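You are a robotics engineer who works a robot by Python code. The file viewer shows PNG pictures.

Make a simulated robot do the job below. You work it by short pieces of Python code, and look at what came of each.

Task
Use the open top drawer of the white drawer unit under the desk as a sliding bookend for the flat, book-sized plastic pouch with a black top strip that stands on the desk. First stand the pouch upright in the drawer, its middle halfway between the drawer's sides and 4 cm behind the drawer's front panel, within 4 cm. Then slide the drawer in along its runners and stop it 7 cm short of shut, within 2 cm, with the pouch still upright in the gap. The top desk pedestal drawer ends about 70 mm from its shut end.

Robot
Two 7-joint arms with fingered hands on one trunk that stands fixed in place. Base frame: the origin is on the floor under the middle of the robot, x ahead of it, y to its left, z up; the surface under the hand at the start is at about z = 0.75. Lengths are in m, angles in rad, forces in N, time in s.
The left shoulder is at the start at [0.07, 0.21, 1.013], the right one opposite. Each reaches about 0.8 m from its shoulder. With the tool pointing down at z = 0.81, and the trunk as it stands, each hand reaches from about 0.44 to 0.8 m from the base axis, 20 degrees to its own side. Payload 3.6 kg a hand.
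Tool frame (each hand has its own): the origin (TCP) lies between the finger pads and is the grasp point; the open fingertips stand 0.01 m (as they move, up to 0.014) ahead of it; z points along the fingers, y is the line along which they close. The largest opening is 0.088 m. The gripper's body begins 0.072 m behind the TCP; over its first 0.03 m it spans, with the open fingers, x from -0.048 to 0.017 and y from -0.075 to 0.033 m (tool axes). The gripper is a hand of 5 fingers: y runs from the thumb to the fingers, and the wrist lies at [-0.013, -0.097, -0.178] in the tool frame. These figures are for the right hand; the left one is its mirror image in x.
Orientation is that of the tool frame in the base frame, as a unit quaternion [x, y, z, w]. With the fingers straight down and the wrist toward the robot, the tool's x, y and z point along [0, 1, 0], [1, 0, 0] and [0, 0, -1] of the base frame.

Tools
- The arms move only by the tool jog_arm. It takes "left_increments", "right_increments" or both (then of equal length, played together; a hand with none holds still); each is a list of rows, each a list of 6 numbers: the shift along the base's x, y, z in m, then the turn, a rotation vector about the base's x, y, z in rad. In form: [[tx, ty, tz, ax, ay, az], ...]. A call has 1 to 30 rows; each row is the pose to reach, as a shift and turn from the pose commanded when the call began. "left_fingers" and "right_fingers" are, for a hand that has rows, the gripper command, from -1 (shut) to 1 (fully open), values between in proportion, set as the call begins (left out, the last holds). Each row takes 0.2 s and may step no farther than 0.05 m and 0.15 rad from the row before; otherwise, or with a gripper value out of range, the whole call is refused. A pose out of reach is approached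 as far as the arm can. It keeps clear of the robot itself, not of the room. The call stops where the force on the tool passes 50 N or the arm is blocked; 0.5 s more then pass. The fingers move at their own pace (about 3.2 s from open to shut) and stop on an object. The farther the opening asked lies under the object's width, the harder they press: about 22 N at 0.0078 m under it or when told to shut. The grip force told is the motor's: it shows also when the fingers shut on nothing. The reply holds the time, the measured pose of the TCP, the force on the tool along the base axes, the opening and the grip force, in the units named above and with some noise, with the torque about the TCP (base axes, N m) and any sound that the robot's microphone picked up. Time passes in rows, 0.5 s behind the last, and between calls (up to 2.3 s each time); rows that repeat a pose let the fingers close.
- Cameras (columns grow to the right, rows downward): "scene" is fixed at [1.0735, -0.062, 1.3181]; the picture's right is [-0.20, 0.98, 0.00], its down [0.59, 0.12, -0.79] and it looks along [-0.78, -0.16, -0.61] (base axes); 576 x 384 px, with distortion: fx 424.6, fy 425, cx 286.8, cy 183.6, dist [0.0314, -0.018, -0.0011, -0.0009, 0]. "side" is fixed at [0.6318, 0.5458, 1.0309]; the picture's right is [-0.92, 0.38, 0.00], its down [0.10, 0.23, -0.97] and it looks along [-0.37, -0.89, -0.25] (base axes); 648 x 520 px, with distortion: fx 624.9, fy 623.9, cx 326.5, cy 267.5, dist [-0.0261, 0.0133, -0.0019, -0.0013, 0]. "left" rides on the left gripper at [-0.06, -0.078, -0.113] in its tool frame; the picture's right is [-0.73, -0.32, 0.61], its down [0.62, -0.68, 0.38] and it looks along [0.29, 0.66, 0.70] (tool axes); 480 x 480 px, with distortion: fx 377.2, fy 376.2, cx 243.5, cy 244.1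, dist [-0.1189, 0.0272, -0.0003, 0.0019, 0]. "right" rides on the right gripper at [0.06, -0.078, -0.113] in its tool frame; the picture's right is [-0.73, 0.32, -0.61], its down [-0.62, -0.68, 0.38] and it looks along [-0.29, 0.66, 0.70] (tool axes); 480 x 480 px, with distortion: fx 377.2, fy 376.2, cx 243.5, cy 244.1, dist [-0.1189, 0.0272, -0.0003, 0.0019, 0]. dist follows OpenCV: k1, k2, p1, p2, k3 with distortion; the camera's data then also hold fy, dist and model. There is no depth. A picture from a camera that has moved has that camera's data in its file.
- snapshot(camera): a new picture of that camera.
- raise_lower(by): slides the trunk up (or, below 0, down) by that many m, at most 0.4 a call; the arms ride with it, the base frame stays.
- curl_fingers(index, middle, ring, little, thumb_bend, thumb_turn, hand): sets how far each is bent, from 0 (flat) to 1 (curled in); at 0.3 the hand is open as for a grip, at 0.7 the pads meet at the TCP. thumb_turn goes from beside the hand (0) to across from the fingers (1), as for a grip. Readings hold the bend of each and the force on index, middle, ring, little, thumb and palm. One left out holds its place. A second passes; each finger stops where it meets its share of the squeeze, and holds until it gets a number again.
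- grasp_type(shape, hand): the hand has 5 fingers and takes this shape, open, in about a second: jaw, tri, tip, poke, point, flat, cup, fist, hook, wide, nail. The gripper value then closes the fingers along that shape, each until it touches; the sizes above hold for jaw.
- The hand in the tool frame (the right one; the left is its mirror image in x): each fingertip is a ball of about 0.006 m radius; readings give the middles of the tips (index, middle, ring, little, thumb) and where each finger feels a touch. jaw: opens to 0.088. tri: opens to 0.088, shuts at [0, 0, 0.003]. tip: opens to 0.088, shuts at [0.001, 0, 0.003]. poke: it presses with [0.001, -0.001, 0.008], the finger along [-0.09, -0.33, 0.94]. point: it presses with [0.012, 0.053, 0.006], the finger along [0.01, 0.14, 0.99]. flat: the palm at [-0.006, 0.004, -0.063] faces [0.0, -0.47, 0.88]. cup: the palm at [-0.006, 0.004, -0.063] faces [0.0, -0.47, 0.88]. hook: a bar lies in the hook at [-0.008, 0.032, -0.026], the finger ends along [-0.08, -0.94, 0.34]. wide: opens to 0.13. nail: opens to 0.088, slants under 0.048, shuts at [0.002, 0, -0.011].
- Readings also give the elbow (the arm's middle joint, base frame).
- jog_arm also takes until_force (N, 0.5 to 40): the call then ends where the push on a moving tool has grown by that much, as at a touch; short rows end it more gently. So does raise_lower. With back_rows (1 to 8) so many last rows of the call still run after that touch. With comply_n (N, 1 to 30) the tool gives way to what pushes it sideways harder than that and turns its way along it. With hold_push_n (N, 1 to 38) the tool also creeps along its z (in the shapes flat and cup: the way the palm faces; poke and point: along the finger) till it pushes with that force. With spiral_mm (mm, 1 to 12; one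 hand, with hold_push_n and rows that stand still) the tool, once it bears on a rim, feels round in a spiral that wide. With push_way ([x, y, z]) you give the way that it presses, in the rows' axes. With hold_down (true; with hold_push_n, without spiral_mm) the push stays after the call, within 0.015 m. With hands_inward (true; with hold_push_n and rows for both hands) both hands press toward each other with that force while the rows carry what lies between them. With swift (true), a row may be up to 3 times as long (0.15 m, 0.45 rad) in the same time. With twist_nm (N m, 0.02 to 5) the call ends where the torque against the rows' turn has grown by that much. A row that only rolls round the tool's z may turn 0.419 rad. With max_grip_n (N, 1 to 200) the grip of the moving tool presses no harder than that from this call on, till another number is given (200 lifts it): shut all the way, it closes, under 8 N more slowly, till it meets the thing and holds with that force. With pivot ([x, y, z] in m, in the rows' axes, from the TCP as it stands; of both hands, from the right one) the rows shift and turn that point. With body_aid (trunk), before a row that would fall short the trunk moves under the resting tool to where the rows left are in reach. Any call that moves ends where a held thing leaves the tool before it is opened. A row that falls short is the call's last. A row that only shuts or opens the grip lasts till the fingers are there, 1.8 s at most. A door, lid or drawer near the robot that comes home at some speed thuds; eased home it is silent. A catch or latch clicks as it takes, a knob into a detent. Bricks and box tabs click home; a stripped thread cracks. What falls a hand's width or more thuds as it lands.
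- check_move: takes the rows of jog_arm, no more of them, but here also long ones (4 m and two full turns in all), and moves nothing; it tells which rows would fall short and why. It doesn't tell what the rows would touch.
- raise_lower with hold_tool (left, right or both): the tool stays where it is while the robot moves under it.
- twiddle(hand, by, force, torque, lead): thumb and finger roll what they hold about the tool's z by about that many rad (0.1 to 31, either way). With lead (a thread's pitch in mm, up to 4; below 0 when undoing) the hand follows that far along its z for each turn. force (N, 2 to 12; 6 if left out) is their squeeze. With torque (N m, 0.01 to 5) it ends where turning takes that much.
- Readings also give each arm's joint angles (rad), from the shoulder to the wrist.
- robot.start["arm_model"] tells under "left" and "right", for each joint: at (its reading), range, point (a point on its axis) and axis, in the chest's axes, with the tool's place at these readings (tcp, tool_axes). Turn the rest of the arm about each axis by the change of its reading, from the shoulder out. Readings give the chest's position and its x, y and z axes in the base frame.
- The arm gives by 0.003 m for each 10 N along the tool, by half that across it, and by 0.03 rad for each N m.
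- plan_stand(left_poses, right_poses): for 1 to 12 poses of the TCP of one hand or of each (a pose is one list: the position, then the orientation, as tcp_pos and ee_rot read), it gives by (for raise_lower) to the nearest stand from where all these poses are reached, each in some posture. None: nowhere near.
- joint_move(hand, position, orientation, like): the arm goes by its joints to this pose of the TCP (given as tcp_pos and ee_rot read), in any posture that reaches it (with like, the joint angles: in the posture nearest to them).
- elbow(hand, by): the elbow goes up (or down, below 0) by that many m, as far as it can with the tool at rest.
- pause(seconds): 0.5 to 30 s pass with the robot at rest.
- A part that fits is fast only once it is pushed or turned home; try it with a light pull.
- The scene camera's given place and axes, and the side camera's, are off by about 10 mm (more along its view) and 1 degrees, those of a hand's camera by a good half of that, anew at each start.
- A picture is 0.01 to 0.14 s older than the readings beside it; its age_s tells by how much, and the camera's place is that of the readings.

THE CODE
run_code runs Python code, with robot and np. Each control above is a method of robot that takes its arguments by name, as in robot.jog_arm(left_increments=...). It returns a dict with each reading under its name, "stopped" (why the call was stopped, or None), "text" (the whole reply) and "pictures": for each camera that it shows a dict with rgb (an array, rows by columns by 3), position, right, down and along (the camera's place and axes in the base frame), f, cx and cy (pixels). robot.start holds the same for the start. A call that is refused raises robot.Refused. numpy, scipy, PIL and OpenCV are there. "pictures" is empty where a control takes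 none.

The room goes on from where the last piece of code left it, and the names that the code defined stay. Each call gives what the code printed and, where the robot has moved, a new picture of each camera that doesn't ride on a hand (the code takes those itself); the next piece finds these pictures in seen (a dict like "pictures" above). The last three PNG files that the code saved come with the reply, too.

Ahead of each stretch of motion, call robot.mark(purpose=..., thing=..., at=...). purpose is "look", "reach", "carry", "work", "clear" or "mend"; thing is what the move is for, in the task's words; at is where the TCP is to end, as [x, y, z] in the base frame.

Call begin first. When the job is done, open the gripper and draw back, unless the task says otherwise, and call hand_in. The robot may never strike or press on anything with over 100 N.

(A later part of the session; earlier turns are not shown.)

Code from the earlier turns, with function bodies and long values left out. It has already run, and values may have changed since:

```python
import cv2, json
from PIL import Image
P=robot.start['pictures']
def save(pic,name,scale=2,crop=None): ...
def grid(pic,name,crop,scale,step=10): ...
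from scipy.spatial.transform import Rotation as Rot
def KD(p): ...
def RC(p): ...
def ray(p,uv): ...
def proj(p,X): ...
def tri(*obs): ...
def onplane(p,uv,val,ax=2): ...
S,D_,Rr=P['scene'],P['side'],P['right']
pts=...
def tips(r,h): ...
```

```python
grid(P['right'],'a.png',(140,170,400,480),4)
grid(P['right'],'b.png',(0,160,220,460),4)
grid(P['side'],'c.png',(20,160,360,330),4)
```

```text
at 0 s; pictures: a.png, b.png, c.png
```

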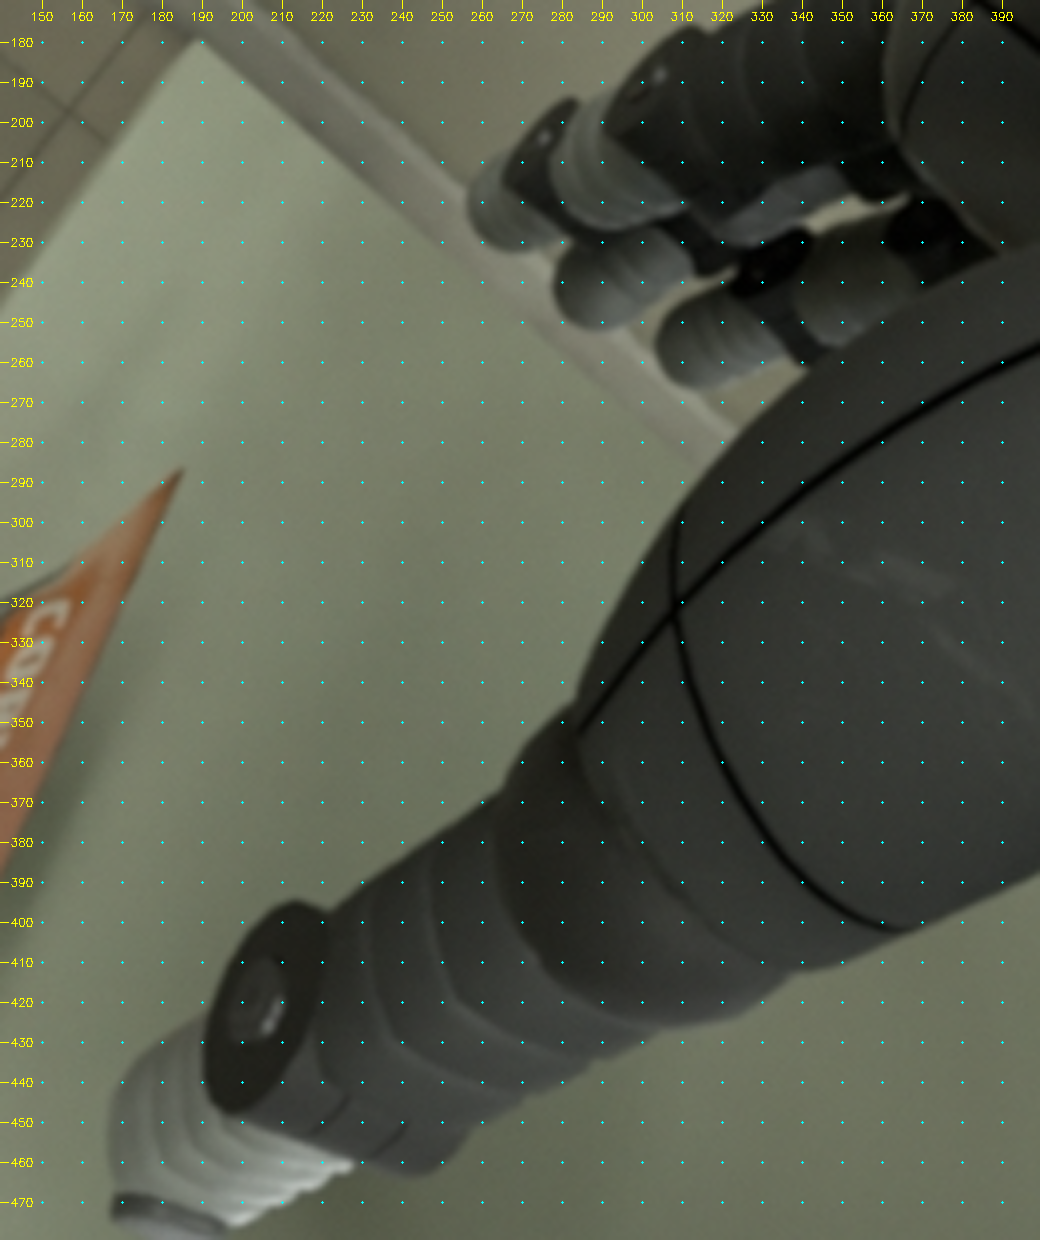

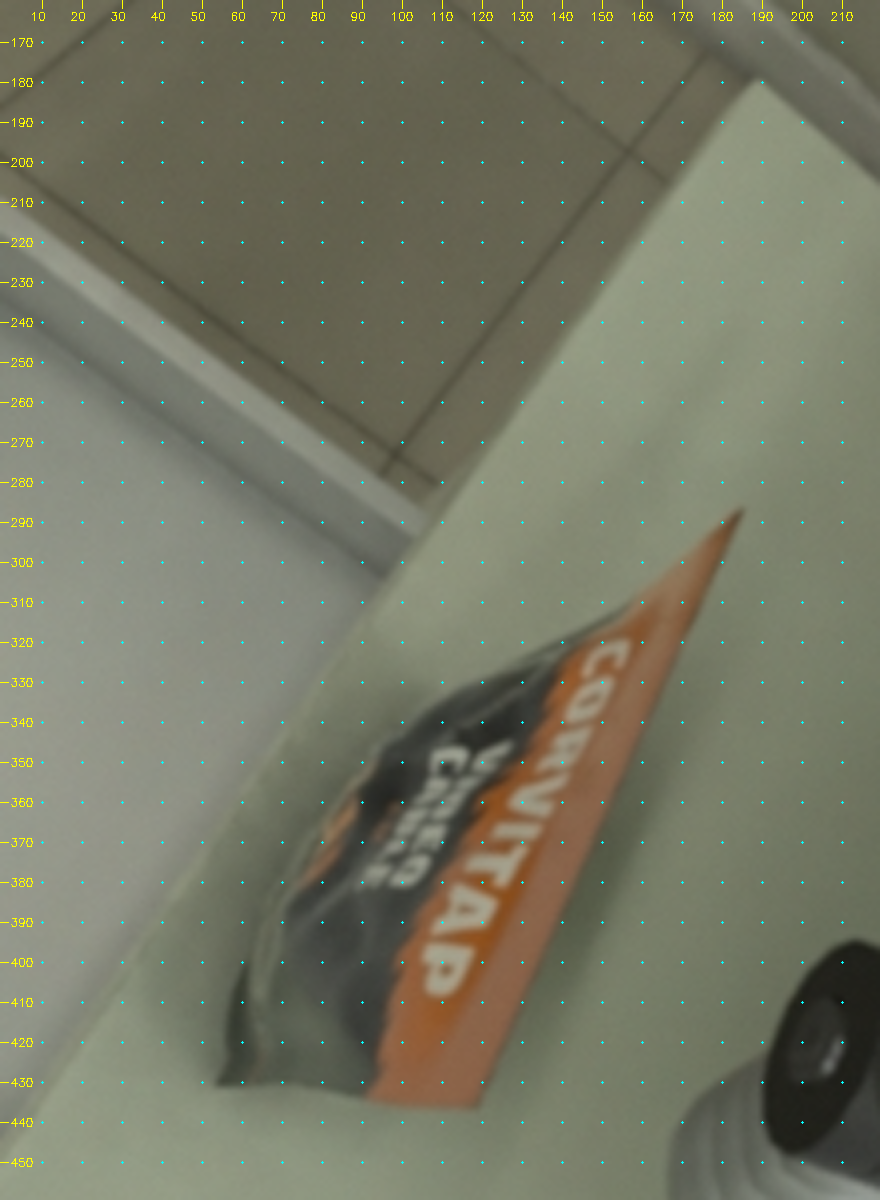

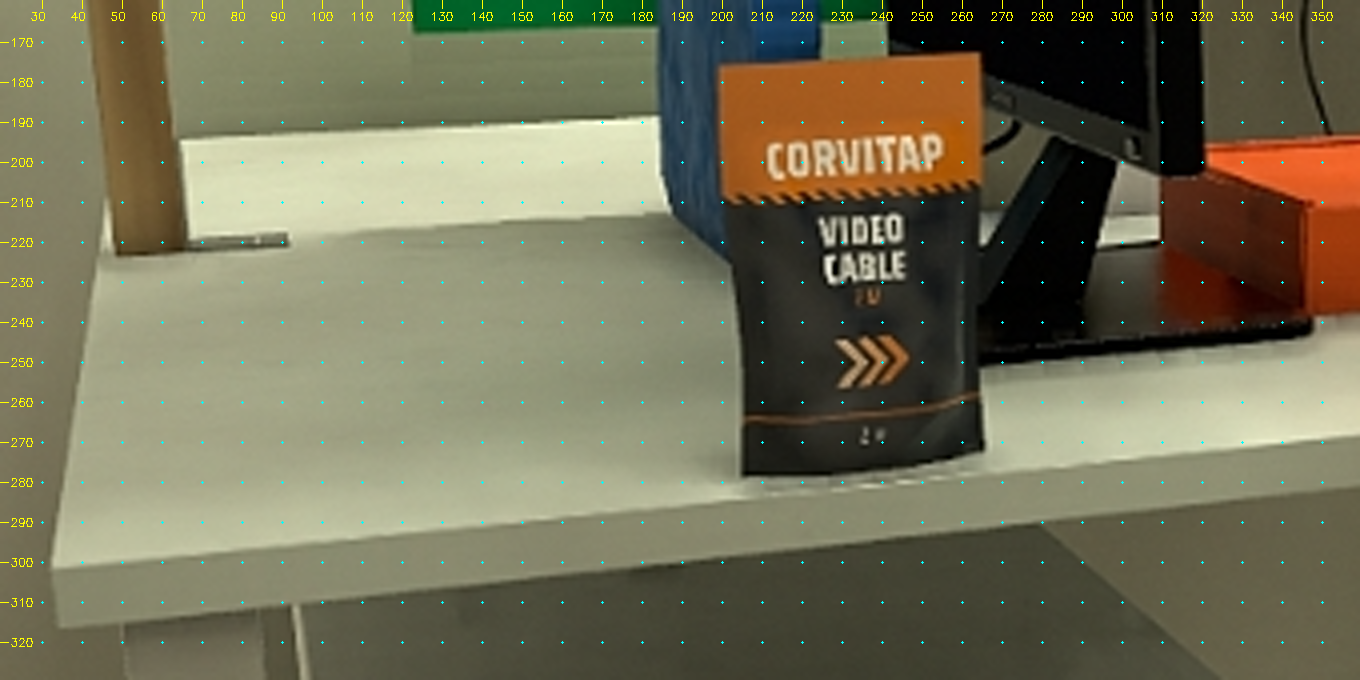

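```python
from scipy.optimize import least_squares
def corr(p,c):
    q=dict(p); R0=RC(p); R=Rot.from_rotvec(c[3:6]).as_matrix()@R0
    q['position']=np.array(p['position'])+R0.T@c[:3]; q['right'],q['down'],q['along']=R; return q
tl,tr=tips(robot.start,'left'),tips(robot.start,'right')
known=[('scene',P['scene'],tl[0],(339,147.5),1.2),('scene',P['scene'],tl[1],(350,150.5),1.2),('scene',P['scene'],tl[2],(361.5,149.5),1.2),('scene',P['scene'],tl[3],(373.5,138.5),1.5),
('scene',P['scene'],tr[0],(164,66),1.2),('scene',P['scene'],tr[1],(156,66.5),1.2),('scene',P['scene'],tr[2],(148,64),1.2),('scene',P['scene'],tr[3],(139.7,53.5),1.5),('scene',P['scene'],tr[4],(183,46.5),1.5),
('side',P['side'],tl[4],(194,96),1.2),('side',P['side'],tl[1],(84.5,97.5),1.5),('side',P['side'],tr[4],(275,95),1.2),('side',P['side'],tr[0],(213,94.8),1.2),
('right',P['right'],tr[0],(268,221),3),('right',P['right'],tr[1],(289,240.5),3),('right',P['right'],tr[2],(314.5,255.5),3),('right',P['right'],tr[4],(185,452),10)]
m0=dict(yaw=0,xa=.607,xb=.193,yo=-.152,yi=-.168,zp=.573,zpb=.45,yt=-.44,zt=.6,ztb=.582,xd=.697,yd=-.41,zd=.752,zdb=.727,
 xwa=.56,xwb=.24,tw=.012,zw=.54,zf=.48,yh=-.115,zh=.515,xh1=.337,xh2=.465,y2=-.44,z2=.45,
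 px=.388,py=-.445,pyaw=.08,pw=.11,ph=.165,pwb=.108)
names=list(m0)
def model(m):
    R=Rot.from_euler('z',m['yaw']).as_matrix(); c=np.array([.4,-.3,0])
    W=lambda x,y,z: R@(np.array([m[x] if isinstance(x,str) else x,m[y] if isinstance(y,str) else y,m[z] if isinstance(z,str) else z])-c)+c
    e=np.array([np.cos(m['pyaw']),np.sin(m['pyaw']),0]); pc=np.array([m['px'],m['py'],m['zd']]); up=np.array([0,0,m['ph']])
    pt=[(pc+up+e*m['pw']/2,pts['pouch top +x']),(pc+up-e*m['pw']/2,pts['pouch top -x']),(pc+e*m['pwb']/2,pts['pouch bot +x']),(pc-e*m['pwb']/2,dict(side=(265.7,272.4),right=(53.5,430.8))),
     (W('xd','yd','zd'),dict(scene=(126,295.2),side=(32.5,301.5),right=(189,179))),(W('xd','yd','zdb'),dict(side=(34,316.5))),
     (W('xa','yo','zp'),pts['panel +x top out']),(W('xa','yi','zp'),pts['panel +x top in']),(W('xb','yo','zp'),pts['panel -x top out']),(W('xb','yi','zp'),pts['panel -x top in']),
     (W('xa','yo','zpb'),dict(scene=(289.5,368.3))),(W('xb','yo','zpb'),dict(side=(421,498.5))),
     (W('xb','yt','zt'),pts['top -x front top']),(W('xb','yt','ztb'),pts['top -x front bot']),
     (W('xa','yt','zt'),dict(scene=(150,303.6))),(W('xa','yt','ztb'),dict(scene=(152,309.3))),
     (W('xh1','yo','zh'),pts['post -x']),(W('xh2','yo','zh'),pts['post +x']),
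     (W('xh1','yh','zh'),dict(scene=(326.3,260.5))),(W('xh2','yh','zh'),dict(scene=(318.7,301))),
     (W('xa','y2','z2'),dict(scene=(161.8,343.2)))]
    ln=[(W('xwb','yt','zw'),W('xwb','yi','zw'),[('scene',(220,209.7)),('scene',(305,222.7)),('side',(319.5,371)),('side',(379.5,432.5))]),
        (W('xwb','yt','zf'),W('xwb','yi','zf'),[('scene',(205,222.2)),('scene',(302,237.3)),('side',(312,392)),('side',(352,436))]),
        (W('xwa','yt','zw'),W('xwa','yi','zw'),[('scene',(165,301.8)),('scene',(280,324.5)),('side',(133.7,399)),('side',(154.8,480)),('right',(0,211)),('right',(105,289))]),
        (W(m['xwa']+m['tw'],'yt','zw'),W(m['xwa']+m['tw'],'yi','zw'),[('scene',(160,305.5)),('scene',(280,329.8)),('side',(127.5,400)),('side',(145.8,482))]),
        (W('xa','y2','z2'),W('xb','y2','z2'),[('side',(116,456)),('side',(129,453.5))]),
        (W('xd','yd','zd'),W(0,'yd','zd'),[('side',(350,269)),('scene',(229,133.3)),('right',(0,447)),('right',(100,302))]),
        (W('xa','yt','zt'),W('xb','yt','zt'),[('side',(110,378))])]
    ln[2][2].pop();ln[2][2].pop()
    ln[3][2].extend([('right',(2,211.5)),('right',(106,289))])
    return pt,ln
cams=['scene','side','right']
sig={'scene':[.01,.01,.025]+[.0175]*3,'side':[.01,.01,.025]+[.0175]*3,'right':[.005,.005,.008]+[.01]*3}
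def res(x,verbose=False):
    C={c:x[6*i:6*i+6] for i,c in enumerate(cams)}; m=dict(zip(names,x[18:])); Q={c:corr(P[c],C[c]) for c in cams}
    r=[]
    for c in cams: r+=list(C[c]/sig[c])
    for c,p,X,uv,s in known: r+=list((proj(corr(p,C[c]),X)[0]-uv)/s)
    pt,ln=model(m)
    for X,o in pt:
        for c,uv in o.items(): r+=list((proj(Q[c],X)[0]-uv)/.7)
    for A,B,o in ln:
        for c,uv in o:
            og,d=ray(Q[c],uv); n=np.cross(A-og,B-og); n/=np.linalg.norm(n); r.append(n@d*Q[c]['f']/.7)
    r+=list((x[18:]-np.array(list(m0.values())))/.3)
    return np.array(r)
sol=least_squares(res,np.r_[np.zeros(18),list(m0.values())],loss='soft_l1',x_scale=.01)
cov=np.linalg.inv(sol.jac.T@sol.jac); sd=np.sqrt(np.diag(cov))
C={c:sol.x[6*i:6*i+6] for i,c in enumerate(cams)}; M=dict(zip(names,sol.x[18:]))
print(C); print({k:(round(v,4),round(s,4)) for (k,v),s in zip(M.items(),sd[18:])}); print(np.round(sol.fun[:-len(m0)],1))
```

```text
{'scene': array([ 0.0018, -0.0032, -0.029 , -0.0064,  0.0036,  0.0079]), 'side': array([-0.0004, -0.0019,  0.0047,  0.0011,  0.0017,  0.0043]), 'right': array([-0.0035,  0.0019,  0.0102,  0.0036, -0.0045,  0.0026])}
{'yaw': (np.float64(0.0008), np.float64(0.0035)), 'xa': (np.float64(0.6068), np.float64(0.0013)), 'xb': (np.float64(0.1923), np.float64(0.0022)), 'yo': (np.float64(-0.1513), np.float64(0.0022)), 'yi': (np.float64(-0.1675), np.float64(0.0022)), 'zp': (np.float64(0.5777), np.float64(0.0025)), 'zpb': (np.float64(0.4638), np.float64(0.0031)), 'yt': (np.float64(-0.4494), np.float64(0.0023)), 'zt': (np.float64(0.6022), np.float64(0.0026)), 'ztb': (np.float64(0.5836), np.float64(0.0027)), 'xd': (np.float64(0.6977), np.float64(0.0017)), 'yd': (np.float64(-0.4196), np.float64(0.0017)), 'zd': (np.float64(0.7518), np.float64(0.0017)), 'zdb':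 (np.float64(0.7285), np.float64(0.0021)), 'xwa': (np.float64(0.5641), np.float64(0.0017)), 'xwb': (np.float64(0.2332), np.float64(0.0031)), 'tw': (np.float64(0.011), np.float64(0.0012)), 'zw': (np.float64(0.5503), np.float64(0.0032)), 'zf': (np.float64(0.4916), np.float64(0.0041)), 'yh': (np.float64(-0.113), np.float64(0.0026)), 'zh': (np.float64(0.5204), np.float64(0.0028)), 'xh1': (np.float64(0.3358), np.float64(0.0019)), 'xh2': (np.float64(0.4638), np.float64(0.0015)), 'y2': (np.float64(-0.4499), np.float64(0.0031)), 'z2': (np.float64(0.4592), np.float64(0.0034)), 'px': (np.float64(0.3865), np.float64(0.0011)), 'py': (np.float64(-0.4496), np.float64(0.0011)), 'pyaw': (np.float64(0.0695), np.float64(0.0095)), 'pw': (np.float64(0.1089), np.float64(0.0011)), 'ph': (np.float64(0.1692), np.float64(0.0012)), 'pwb': (np.float64(0.1048), np.float64(0.0019))}
[ 0.2 -0.3 -1.2 -0.4  0.2  0.5 -0.  -0.2  0.2  0.1  0.1  0.2 -0.7  0.4
  1.3  0.4 -0.4  0.3  0.6  0.2 -0.1 -0.4  0.  -0.4 -0.4  0.5 -0.3  0.1
  0.2 -0.   0.7  0.2  0.8  0.6 -0.2  0.2  0.3 -0.4 -0.5  0.  -0.4 -0.1
  0.2  0.2  0.5  0.2  0.1 -0.1 -0.4  0.5  0.6 -0.3  0.2 -0.2 -0.1 -0.3
  0.6  0.  -0.5 -0.1 -0.2  0.3 -1.5 -0.4  1.3  1.   0.7  0.9 -0.3 -0.4
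  1.7  1.4 -1.3 -0.8 -0.5 -0.2 -0.8  0.2  0.  -0.   0.2  0.4  0.4  0.2
  0.  -0.1 -0.6  0.2  0.5 -0.3  0.5  0.   0.2 -0.5 -0.2 -0.2  0.4 -0.1
 -0.4  0.   0.1 -0.2 -0.1  0.6 -0.3 -0.1 -0.3  0.2  0.4  0.1 -0.1 -0.2
 -0.6 -0.5  0.2  0.  -1.1 -0.1  0.2 -0.4 -0.1  1.2 -0.1  0.6 -0.  -0.1
  0.2  0.8  0.  -0.5 -0.1  0.2  0.8 -0.8 -1.5 -0.2  1.  -0.  -1.3  0.6
  0.2  0.5 -0.5 -0.2 -0.  -0.1  0.1  0.2 -0.1 -0.3  0.5]
at 0 s; pictures: none, as the robot has not moved
```

```python
Q={c:corr(P[c],C[c]) for c in cams}
pc=np.array([M['px'],M['py'],M['zd']]); Rp=Rot.from_euler('z',M['pyaw'])
for k,v in {'chev':dict(side=(238,250),scene=(186,167.5),right=(82,370)),'V':dict(side=(226.5,217),scene=(175.7,150),right=(123,348)),'2M':dict(side=(236.5,233.5),scene=(182.3,157.3)),
 'C':dict(side=(213.5,199.5),scene=(168.3,141.5),right=(151,323)),'P':dict(side=(252.5,197.3),scene=(180.7,127.3),right=(110.5,403)),'Vv':dict(side=(231.5,198.7),scene=(175,135),right=(132,358)),'O':dict(side=(243,216.3),scene=(182,143.5),right=(101.5,377)),
 'mon bot':dict(side=(315,203),scene=(190.5,110.3)),'monbase':dict(side=(347.5,242),scene=(170.5,117.5))}.items():
    X,e=tri(*[(Q[c],uv) for c,uv in v.items()]); print(k,X,Rp.inv().apply(X-pc),e)
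print('bottom edge',[Rp.inv().apply(onplane(Q['scene'],uv,M['zd'])-pc) for uv in [(173.8,197.6),(180,193.5),(185,189.5),(189,183)]])
print('bottom edge side',[Rp.inv().apply(onplane(Q['side'],uv,M['zd'])-pc) for uv in [(205,278.6),(220,278.6),(235,278),(250,276),(265.7,272.4)]])
print('subfront',[onplane(Q['scene'],uv,M['zw']) for uv in [(307.5,223),(296.5,265),(283,322)]])
print('monitor top',onplane(Q['side'],(310,31),-0.52,1),onplane(Q['side'],(235,54),0.2,0))
def Rgrip(tilt,yaw=0):
    z=np.array([np.sin(tilt),0,-np.cos(tilt)]);y=np.array([0,-1.,0]);return Rot.from_euler('z',yaw)*Rot.from_matrix(np.c_[np.cross(y,z),y,z])
st=robot.start
def row(p0,R0,p,R): return list(np.array(p)-p0)+list((R*R0.inv()).as_rotvec())
p0=np.array(st['right_tcp_pos']);R0=Rot.from_quat(st['right_ee_rot'])
for t in [0,.2,.35,.5]:
    rows=[row(p0,R0,[.3865,-.45,.96],Rgrip(t,.07)),row(p0,R0,[.3865,-.45,.89],Rgrip(t,.07)),row(p0,R0,[.39,-.42,.92],Rgrip(t,.07)),row(p0,R0,[.4,-.25,.9],Rgrip(t)),row(p0,R0,[.4,-.22,.75],Rgrip(t)),row(p0,R0,[.4,-.205,.63],Rgrip(t))]
    r=robot.check_move(right_increments=rows); print(t,r)
    print(robot.plan_stand(right_poses=[[.3865,-.45,.89]+list(Rgrip(t,.07).as_quat()),[.4,-.205,.63]+list(Rgrip(t).as_quat())])['text'])
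```

```text
chev [ 0.3842 -0.4361  0.7983] [-0.0014  0.0136  0.0464] [0.0011, 0.0002, 0.001]
V [ 0.4007 -0.4443  0.8532] [0.0145 0.0043 0.1013] [0.0004, 0.0004, 0.0006]
2M [ 0.3859 -0.4397  0.8257] [0.     0.0099 0.0738] [0.0001, 0.0001]
C [ 0.4192 -0.4467  0.8832] [0.0328 0.0006 0.1314] [0.001, 0.001, 0.0001]
P [ 0.3542 -0.4495  0.8817] [-0.0322  0.0023  0.1299] [0.0006, 0.0012, 0.0009]
Vv [ 0.3891 -0.4471  0.882 ] [0.0027 0.0023 0.1302] [0.0012, 0.0011, 0.0009]
O [ 0.3732 -0.442   0.8528] [-0.0127  0.0085  0.101 ] [0.0003, 0.0003, 0.0003]
mon bot [ 0.2345 -0.4781  0.8603] [-0.1536 -0.0179  0.1085] [0.0019, 0.0019]
monbase [ 0.1121 -0.6037  0.7577] [-0.2845 -0.1347  0.0059] [0.0017, 0.0017]
bottom edge [array([ 0.0504, -0.0028,  0.    ]), array([0.0345, 0.0056, 0.    ]), array([0.019 , 0.0117, 0.    ]), array([-0.0057,  0.0126,  0.    ])]
bottom edge side [array([ 0.052 , -0.0044,  0.    ]), array([0.0297, 0.0062, 0.    ]), array([0.0063, 0.0132, 0.    ]), array([-0.0202,  0.0121,  0.    ]), array([-0.0522,  0.0018,  0.    ])]
subfront [array([ 0.2352, -0.1807,  0.5503]), array([ 0.3913, -0.1806,  0.5503]), array([ 0.5562, -0.1775,  0.5503])]
monitor top [ 0.2259 -0.52    1.1521] [ 0.2    -1.1377  1.1564]
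0 {'stopped': None, 'text': 'right hand would fall short: row 4, 5, 6 (row 4: joint 2, 6 at its end (1 is at the shoulder); short by 0.063 m and 0.035 rad; another posture of the arm reaches the last pose; with body_aid the robot looks for a place from which the rows are in reach)\nright fingertips at the last pose, as now bent (base frame): [[0.404, -0.253, 0.629], [0.39, -0.254, 0.628], [0.376, -0.254, 0.631], [0.363, -0.252, 0.647], [0.399, -0.154, 0.63]]', 'right hand would fall short': 'row 4, 5, 6 (row 4: joint 2, 6 at its end (1 is at the shoulder); short by 0.063 m and 0.035 rad; another posture of the arm reaches the last pose; with body_aid the robot looks for a place from which the rows are in reach)', 'right fingertips at the last pose, as now bent (base frame)': [[0.404, -0.253, 0.629], [0.39, -0.254, 0.628], [0.376, -0.254, 0.631], [0.363, -0.252, 0.647], [0.399, -0.154, 0.63]], 'pictures': {}}
by: 0.0
0.2 {'stopped': None, 'text': 'right hand would fall short: row 4, 5, 6 (row 4: joint 2, 6 at its end (1 is at the shoulder); short by 0.023 m and 0.017 rad; another posture of the arm reaches the last pose; with body_aid the robot looks for a place from which the rows are in reach)\nright fingertips at the last pose, as now bent (base frame): [[0.404, -0.253, 0.63], [0.391, -0.254, 0.627], [0.376, -0.254, 0.627], [0.36, -0.252, 0.64], [0.399, -0.154, 0.63]]', 'right hand would fall short': 'row 4, 5, 6 (row 4: joint 2, 6 at its end (1 is at the shoulder); short by 0.023 m and 0.017 rad; another posture of the arm reaches the last pose; with body_aid the robot looks for a place from which the rows are in reach)', 'right fingertips at the last pose, as now bent (base frame)': [[0.404, -0.253, 0.63], [0.391, -0.254, 0.627], [0.376, -0.254, 0.627], [0.36, -0.252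, 0.64], [0.399, -0.154, 0.63]], 'pictures': {}}
by: 0.0
0.35 {'stopped': None, 'text': 'right hand would fall short: row 4, 5, 6 (row 4: joint 2, 6, 7 at its end (1 is at the shoulder); short by 0.023 m and 0.017 rad; the last pose is in reach with the trunk moved by -0.05 m; with body_aid the robot looks for a place from which the rows are in reach)\nright fingertips at the last pose, as now bent (base frame): [[0.404, -0.253, 0.631], [0.391, -0.254, 0.625], [0.377, -0.254, 0.623], [0.359, -0.252, 0.634], [0.399, -0.154, 0.63]]', 'right hand would fall short': 'row 4, 5, 6 (row 4: joint 2, 6, 7 at its end (1 is at the shoulder); short by 0.023 m and 0.017 rad; the last pose is in reach with the trunk moved by -0.05 m; with body_aid the robot looks for a place from which the rows are in reach)', 'right fingertips at the last pose, as now bent (base frame)': [[0.404, -0.253, 0.631], [0.391, -0.254, 0.625], [0.377, -0.254, 0.623], [0.359, -0.252, 0.634], [0.399, -0.154, 0.63]], 'pictures': {}}
by: -0.1
0.5 {'stopped': None, 'text': 'right hand would fall short: row 4, 5, 6 (row 4: joint 4 at its end (1 is at the shoulder); short by 0.14 m and 0.052 rad; the last pose is in reach with the trunk moved by 0.05 m; with body_aid the robot looks for a place from which the rows are in reach)\nright fingertips at the last pose, as now bent (base frame): [[0.404, -0.253, 0.632], [0.392, -0.254, 0.624], [0.379, -0.254, 0.62], [0.36, -0.252, 0.628], [0.399, -0.154, 0.63]]', 'right hand would fall short': 'row 4, 5, 6 (row 4: joint 4 at its end (1 is at the shoulder); short by 0.14 m and 0.052 rad; the last pose is in reach with the trunk moved by 0.05 m; with body_aid the robot looks for a place from which the rows are in reach)', 'right fingertips at the last pose, as now bent (base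 frame)': [[0.404, -0.253, 0.632], [0.392, -0.254, 0.624], [0.379, -0.254, 0.62], [0.36, -0.252, 0.628], [0.399, -0.154, 0.63]], 'pictures': {}}
by: 0.1
at 0 s; pictures: scene, side
```

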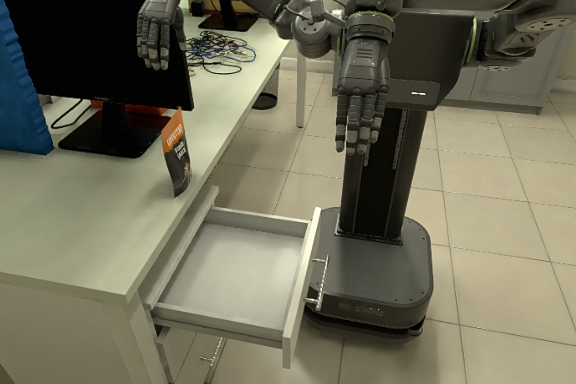

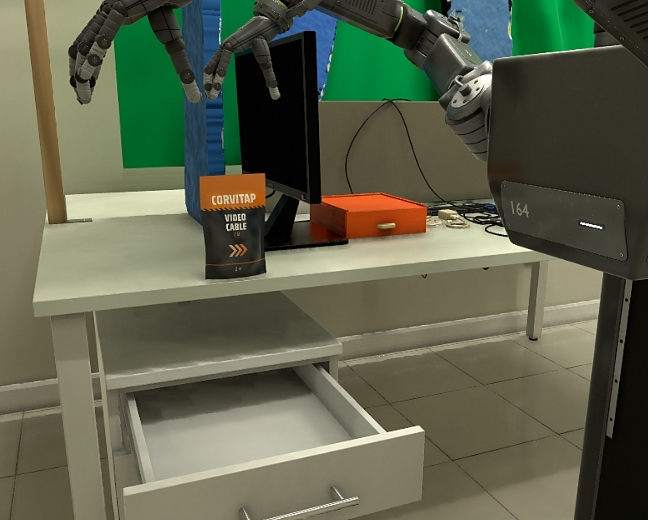

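```python
AM=st['arm_model']
def fk(h,q,cz=1.0129,chest=None):
    a=AM[h]; R=np.eye(3); t=np.zeros(3); pts_=[];axs=[]
    for i in range(7):
        p=np.array(a['point'][i]); ax=np.array(a['axis'][i]); ax/=np.linalg.norm(ax)
        pts_.append(R@p+t); axs.append(R@ax)
        Ri=Rot.from_rotvec(ax*(q[i]-a['at'][i])).as_matrix(); t=R@(p-Ri@p)+t; R=R@Ri
    T=R@np.array(a['tcp'])+t; RT=R@np.array(a['tool_axes']).T
    Cx=np.array(st['chest axes']).T; c=np.array([.0021,-.0011,cz])
    return Cx@T+c, Rot.from_matrix(Cx@RT), np.array(pts_)@Cx.T+c, np.array(axs)@Cx.T
def jac(h,q,cz):
    T,R,p,a=fk(h,q,cz); return np.r_[np.cross(a,T-p).T,a.T],T,R
def ik(h,p,R,q,cz=1.0129,n=60,lim=True):
    q=np.array(q,float); lo,hi=np.array(AM[h]['range']).T
    for i in range(n):
        J,T,Rc=jac(h,q,cz); e=np.r_[np.array(p)-T,(R*Rc.inv()).as_rotvec()*.3]; J[3:]*=.3
        if np.linalg.norm(e)<1e-4: break
        dq=J.T@np.linalg.solve(J@J.T+1e-4*np.eye(6),e); dq*=min(1,.4/np.abs(dq).max()); q=q+dq
        if lim: q=np.clip(q,lo,hi)
    return q,np.linalg.norm(e)
qr0=np.array(st['right_joint angles']);ql0=np.array(st['left_joint angles'])
print(fk('right',qr0)[0],fk('right',qr0)[2])
MON=(np.array([.20,-1.05,.855]),np.array([.25,-.475,1.152]))
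def dbox(p,b): return np.linalg.norm(np.maximum(0,np.maximum(b[0]-p,p-b[1])),axis=-1)
def armpts(h,q,cz):
    T,R,p,a=fk(h,q,cz); ch=[p[1],p[2],p[3],p[4],p[5],p[6],T+R.apply([0,0,-.07]),T]
    return np.concatenate([np.linspace(ch[i],ch[i+1],8) for i in range(len(ch)-1)])
print('now clearance',dbox(armpts('right',qr0,1.0129),MON).min())
rng=np.random.default_rng(0)
def sols(h,p,R,cz,n=40):
    lo,hi=np.array(AM[h]['range']).T; out=[]
    for i in range(n):
        q,e=ik(h,p,R,rng.uniform(lo,hi),cz)
        if e<1e-3 and all(np.abs(q-o).max()>.25 for o in out): out.append(q)
    return sorted(out,key=lambda q:(q[5]>0,q[0]))
for nm,p,R,czs in [('grasp',[.3865,-.45,.885],Rgrip(0,.07),[1.013,1.2]),('place',[.4,-.205,.625],Rgrip(0),[1.013,1.1,1.2])]:
    for cz in czs:
        print(nm,cz)
        for q in sols('right',p,R,cz): print('  ',np.round(q,2),'elbow',np.round(fk('right',q,cz)[2][3],2),'clr',round(dbox(armpts('right',q,cz),MON).min(),3))
grid(P['side'],'a.png',(200,0,520,230),4)
```

```text
[ 0.3662 -0.4302  1.0471] [[ 0.07   -0.1416  1.013 ]
 [ 0.07   -0.2096  1.0131]
 [ 0.0391 -0.2895  1.0466]
 [-0.0074 -0.4807  1.1375]
 [ 0.0823 -0.4856  1.1756]
 [ 0.2694 -0.443   1.2249]
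 [ 0.3025 -0.443   1.181 ]]
now clearance 0.05465373589853038
grasp 1.013
   [-0.2   2.57 -0.22  2.16  1.63 -1.04  2.21] elbow [ 0.15 -0.38  1.26] clr 0.1
   [-0.14  2.22 -0.05  2.16  1.45 -1.41  2.19] elbow [ 0.12 -0.46  1.19] clr 0.037
   [ 2.46 -0.31  2.34  2.16 -2.74 -0.29  0.69] elbow [ 0.27 -0.14  1.23] clr 0.138
   [ 2.58 -0.19  2.47  2.16  2.86 -0.28  1.31] elbow [ 0.25 -0.17  1.26] clr 0.138
   [-0.14  2.21 -0.05  2.16 -1.7   1.41 -0.95] elbow [ 0.12 -0.46  1.19] clr 0.036
   [ 2.37 -0.39  2.24  2.16  0.76  0.36 -2.76] elbow [ 0.29 -0.12  1.21] clr 0.138
   [ 2.61 -0.15  2.5   2.16 -0.47  0.3  -1.66] elbow [ 0.25 -0.18  1.26] clr 0.138
grasp 1.2
   [-0.87  2.57 -0.15  2.06  1.16 -0.8   2.84] elbow [ 0.28 -0.38  1.34] clr 0.138
   [-0.85  2.24  0.05  2.06  1.08 -1.11  2.66] elbow [ 0.23 -0.45  1.3 ] clr 0.091
   [ 0.56 -0.4   0.93  2.06 -0.96 -1.38  0.32] elbow [ 0.24 -0.11  0.96] clr 0.138
   [ 1.92 -0.22  2.45  2.06 -0.57 -0.15 -1.12] elbow [ 0.36 -0.16  1.28] clr 0.138
   [-0.9   2.04  0.22  2.06 -2.13  1.29 -0.59] elbow [ 0.2  -0.48  1.27] clr 0.056
   [-0.87  2.57 -0.15  2.06 -1.98  0.8  -0.3 ] elbow [ 0.28 -0.38  1.34] clr 0.138
   [ 0.53 -0.38  0.89  2.06  2.2   1.41 -2.8 ] elbow [ 0.23 -0.12  0.96] clr 0.138
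   [ 1.94 -0.2   2.47  2.06  2.76  0.13  1.82] elbow [ 0.36 -0.17  1.29] clr 0.138
   [ 1.99 -0.13  2.54  2.06 -2.86  0.13  1.1 ] elbow [ 0.36 -0.19  1.3 ] clr 0.138
place 1.013
   [ 1.66  0.38 -2.43  1.91 -1.8   1.41  0.01] elbow [ 0.36 -0.31  1.02] clr 0.194
place 1.1
   [ 1.44  0.29 -2.48  1.66 -1.88  1.31  0.01] elbow [ 0.36 -0.28  1.04] clr 0.215
place 1.2
   [ 0.07 -0.4   0.24  1.25 -1.11 -1.27  1.69] elbow [ 0.12 -0.1   0.92] clr 0.299
   [ 0.96  0.34 -2.08  1.25  0.9  -1.41  2.93] elbow [ 0.31 -0.29  1.02] clr 0.194
   [ 0.05 -0.24 -0.01  1.25  2.25  1.41 -1.35] elbow [ 0.11 -0.14  0.9 ] clr 0.299
   [ 1.03  0.3  -2.2   1.25 -2.15  1.35 -0.16] elbow [ 0.32 -0.28  1.03] clr 0.207
at 0 s; pictures: a.png
```

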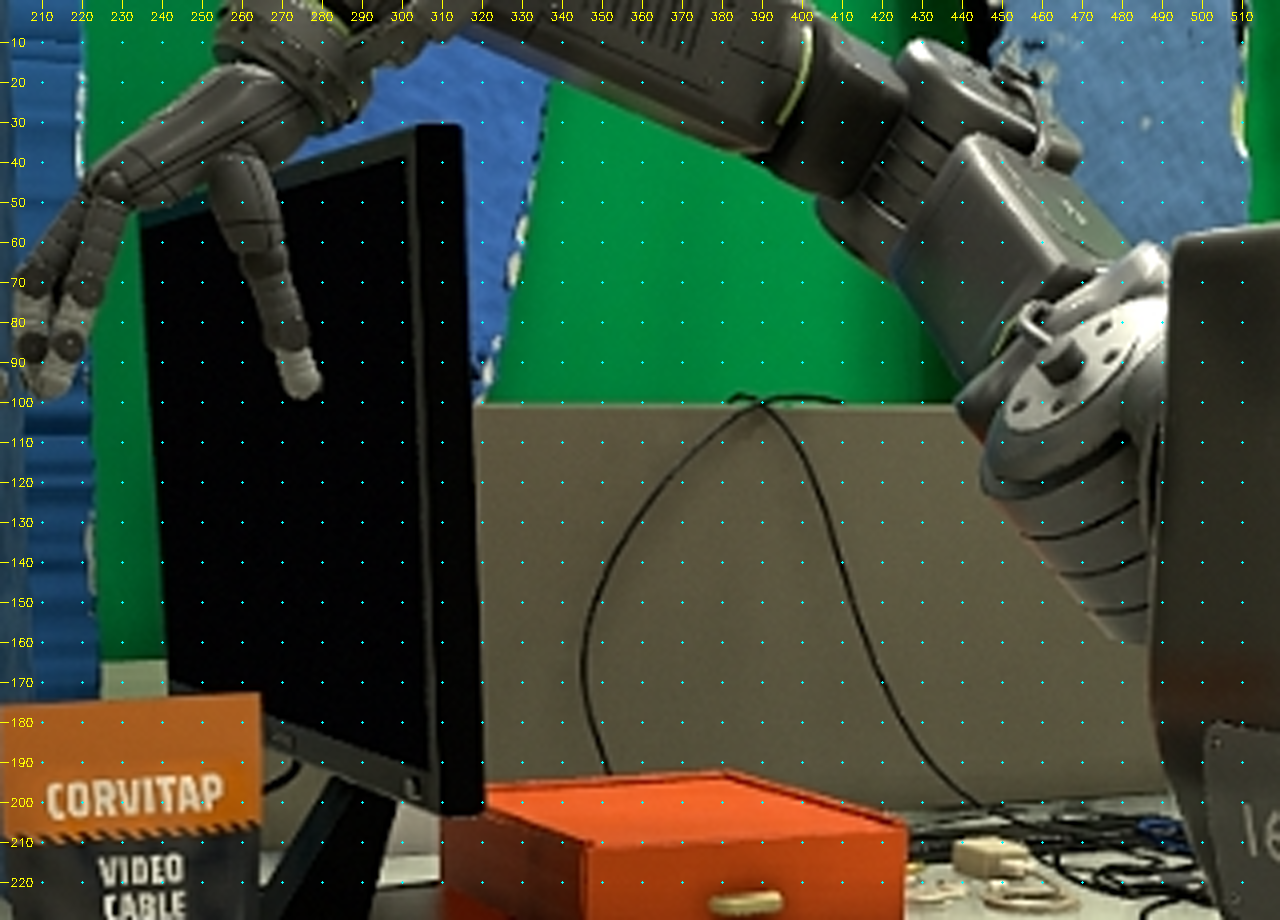

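```python
def Rg(sgn,tilt,yaw=0):
    z=np.array([np.sin(tilt),0,-np.cos(tilt)]);y=np.array([0,sgn*1.,0]);return Rot.from_euler('z',yaw)*Rot.from_matrix(np.c_[np.cross(y,z),y,z])
def marg(h,q):
    lo,hi=np.array(AM[h]['range']).T; return min((q-lo).min(),(hi-q).min())
import time;t0=time.time()
for sgn in [-1,1]:
  for tilt in [0,.3,.55,.8]:
    for cz in [1.15,1.25]:
        best=[]
        for q in sols('right',[.3865,-.45,.885],Rg(sgn,tilt,.07),cz,14):
            qq=q;mm=marg('right',q);cl=dbox(armpts('right',q,cz),MON).min();ok=True
            for p in [[.39,-.43,.915],[.395,-.35,.91],[.4,-.28,.86],[.4,-.23,.78],[.4,-.21,.7],[.4,-.205,.625]]:
                qq,e=ik('right',p,Rg(sgn,tilt),qq,cz,15)
                if e>2e-3: ok=False;break
                mm=min(mm,marg('right',qq));cl=min(cl,dbox(armpts('right',qq,cz),MON).min())
            if ok: best.append((min(mm,(cl-.06)*8),mm,cl,q,qq))
        best.sort(key=lambda b:-b[0])
        for b in best[:2]: print(sgn,tilt,cz,'m %.2f clr %.3f'%b[1:3],np.round(b[3],2),np.round(fk('right',b[3],cz)[2][3],2),np.round(b[4],2),np.round(fk('right',b[4],cz)[2][3],2))
print(time.time()-t0)
```

```text
1 0 1.15 m 0.02 clr 0.000 [ 1.62  1.48 -1.91  1.47  2.26 -1.4  -1.81] [ 0.13 -0.51  1.14] [ 1.    0.84 -1.93  1.39  2.27 -0.52 -1.66] [ 0.25 -0.42  1.02]
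1 0 1.15 m 0.02 clr 0.000 [ 1.61  1.48 -1.89  1.47 -0.88  1.4   1.33] [ 0.13 -0.51  1.14] [ 1.    0.84 -1.92  1.39 -0.88  0.52  1.48] [ 0.25 -0.42  1.02]
1 0 1.25 m 0.00 clr 0.139 [1.69 0.37 2.42 1.3  1.15 1.41 0.05] [ 0.35 -0.34  1.26] [ 0.99 -0.06  2.55  0.83  1.79  1.05  0.29] [ 0.31 -0.21  1.06]
1 0 1.25 m 0.15 clr 0.000 [ 0.96  1.35 -1.44  1.3   2.25 -1.26 -1.97] [ 0.15 -0.5   1.2 ] [ 0.6   0.56 -1.44  0.83  2.15 -0.73 -1.94] [ 0.23 -0.35  1.03]
1 0.3 1.15 m 0.30 clr 0.000 [ 0.74  1.65 -1.1   1.64 -0.77  1.11  1.07] [ 0.08 -0.52  1.16] [ 0.47  0.94 -1.25  1.57 -1.52  0.45  1.62] [ 0.17 -0.44  0.97]
1 0.3 1.15 m 0.23 clr 0.000 [ 1.81  1.66 -2.08  1.64 -0.88  1.18  1.14] [ 0.07 -0.52  1.14] [ 0.89  0.94 -1.86  1.57 -1.05  0.2   1.39] [ 0.22 -0.44  1.02]
1 0.3 1.25 m 0.00 clr 0.000 [-0.18  1.05  0.15  1.48  1.77 -1.41 -2.  ] [ 0.07 -0.48  1.1 ] [ 0.1   0.44 -0.46  1.07  1.37 -0.82 -2.04] [ 0.12 -0.33  0.97]
1 0.3 1.25 m 0.38 clr 0.000 [ 0.05  1.44 -0.53  1.48 -0.86  1.04  0.95] [ 0.1  -0.51  1.2 ] [ 0.2   0.56 -0.77  1.07 -1.52  0.66  1.12] [ 0.14 -0.36  0.99]
1 0.55 1.15 m 0.04 clr 0.000 [-0.48  1.06  0.61  1.73  1.89 -1.38 -2.  ] [ 0.03 -0.48  1.02] [-0.09  0.73 -0.52  1.63  1.33 -0.57 -1.8 ] [ 0.07 -0.4   0.91]
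1 0.55 1.15 m 0.24 clr 0.000 [ 0.77  1.76 -1.26  1.73  2.62 -0.88 -2.43] [ 0.05 -0.52  1.18] [ 0.47  0.99 -1.4   1.63  1.62 -0.11 -1.66] [ 0.16 -0.45  0.98]
1 0.55 1.25 m 0.00 clr 0.000 [-0.29  0.84  0.43  1.55  1.68 -1.41 -2.18] [ 0.04 -0.45  1.05] [-0.06  0.31 -0.19  1.13  1.37 -0.76 -2.4 ] [ 0.08 -0.3   0.96]
1 0.55 1.25 m 0.00 clr 0.000 [-0.02  1.58 -0.69  1.55  2.75 -0.78 -2.7 ] [ 0.09 -0.52  1.23] [ 0.08  0.57 -0.72  1.13  1.84 -0.47 -2.42] [ 0.11 -0.36  0.98]
1 0.8 1.15 m 0.00 clr 0.000 [-0.42  0.81  0.72  1.78  1.81 -1.41 -2.18] [ 0.01 -0.45  0.96] [-0.3   0.42 -0.13  1.62  1.37 -0.65 -2.34] [ 0.01 -0.33  0.87]
1 0.8 1.15 m 0.00 clr 0.000 [ 1.03  1.82 -1.6   1.78  2.86 -0.77 -2.85] [ 0.03 -0.51  1.17] [ 0.36  0.98 -1.38  1.62  1.25  0.17 -1.51] [ 0.14 -0.45  0.97]
1 0.8 1.25 m 0.09 clr 0.000 [-0.39  0.75  0.52  1.57  1.78 -1.3  -2.44] [ 0.01 -0.43  1.04] [-0.13  0.23 -0.06  1.08  1.62 -0.72 -2.91] [ 0.06 -0.28  0.95]
1 0.8 1.25 m 0.00 clr 0.000 [-1.15  1.48  0.4   1.57 -0.15  0.73  0.02] [ 0.07 -0.52  1.22] [-0.04  0.49 -0.56  1.08 -0.91  0.45  0.05] [ 0.08 -0.34  0.97]
5.04948091506958
at 0 s; pictures: none, as the robot has not moved
```

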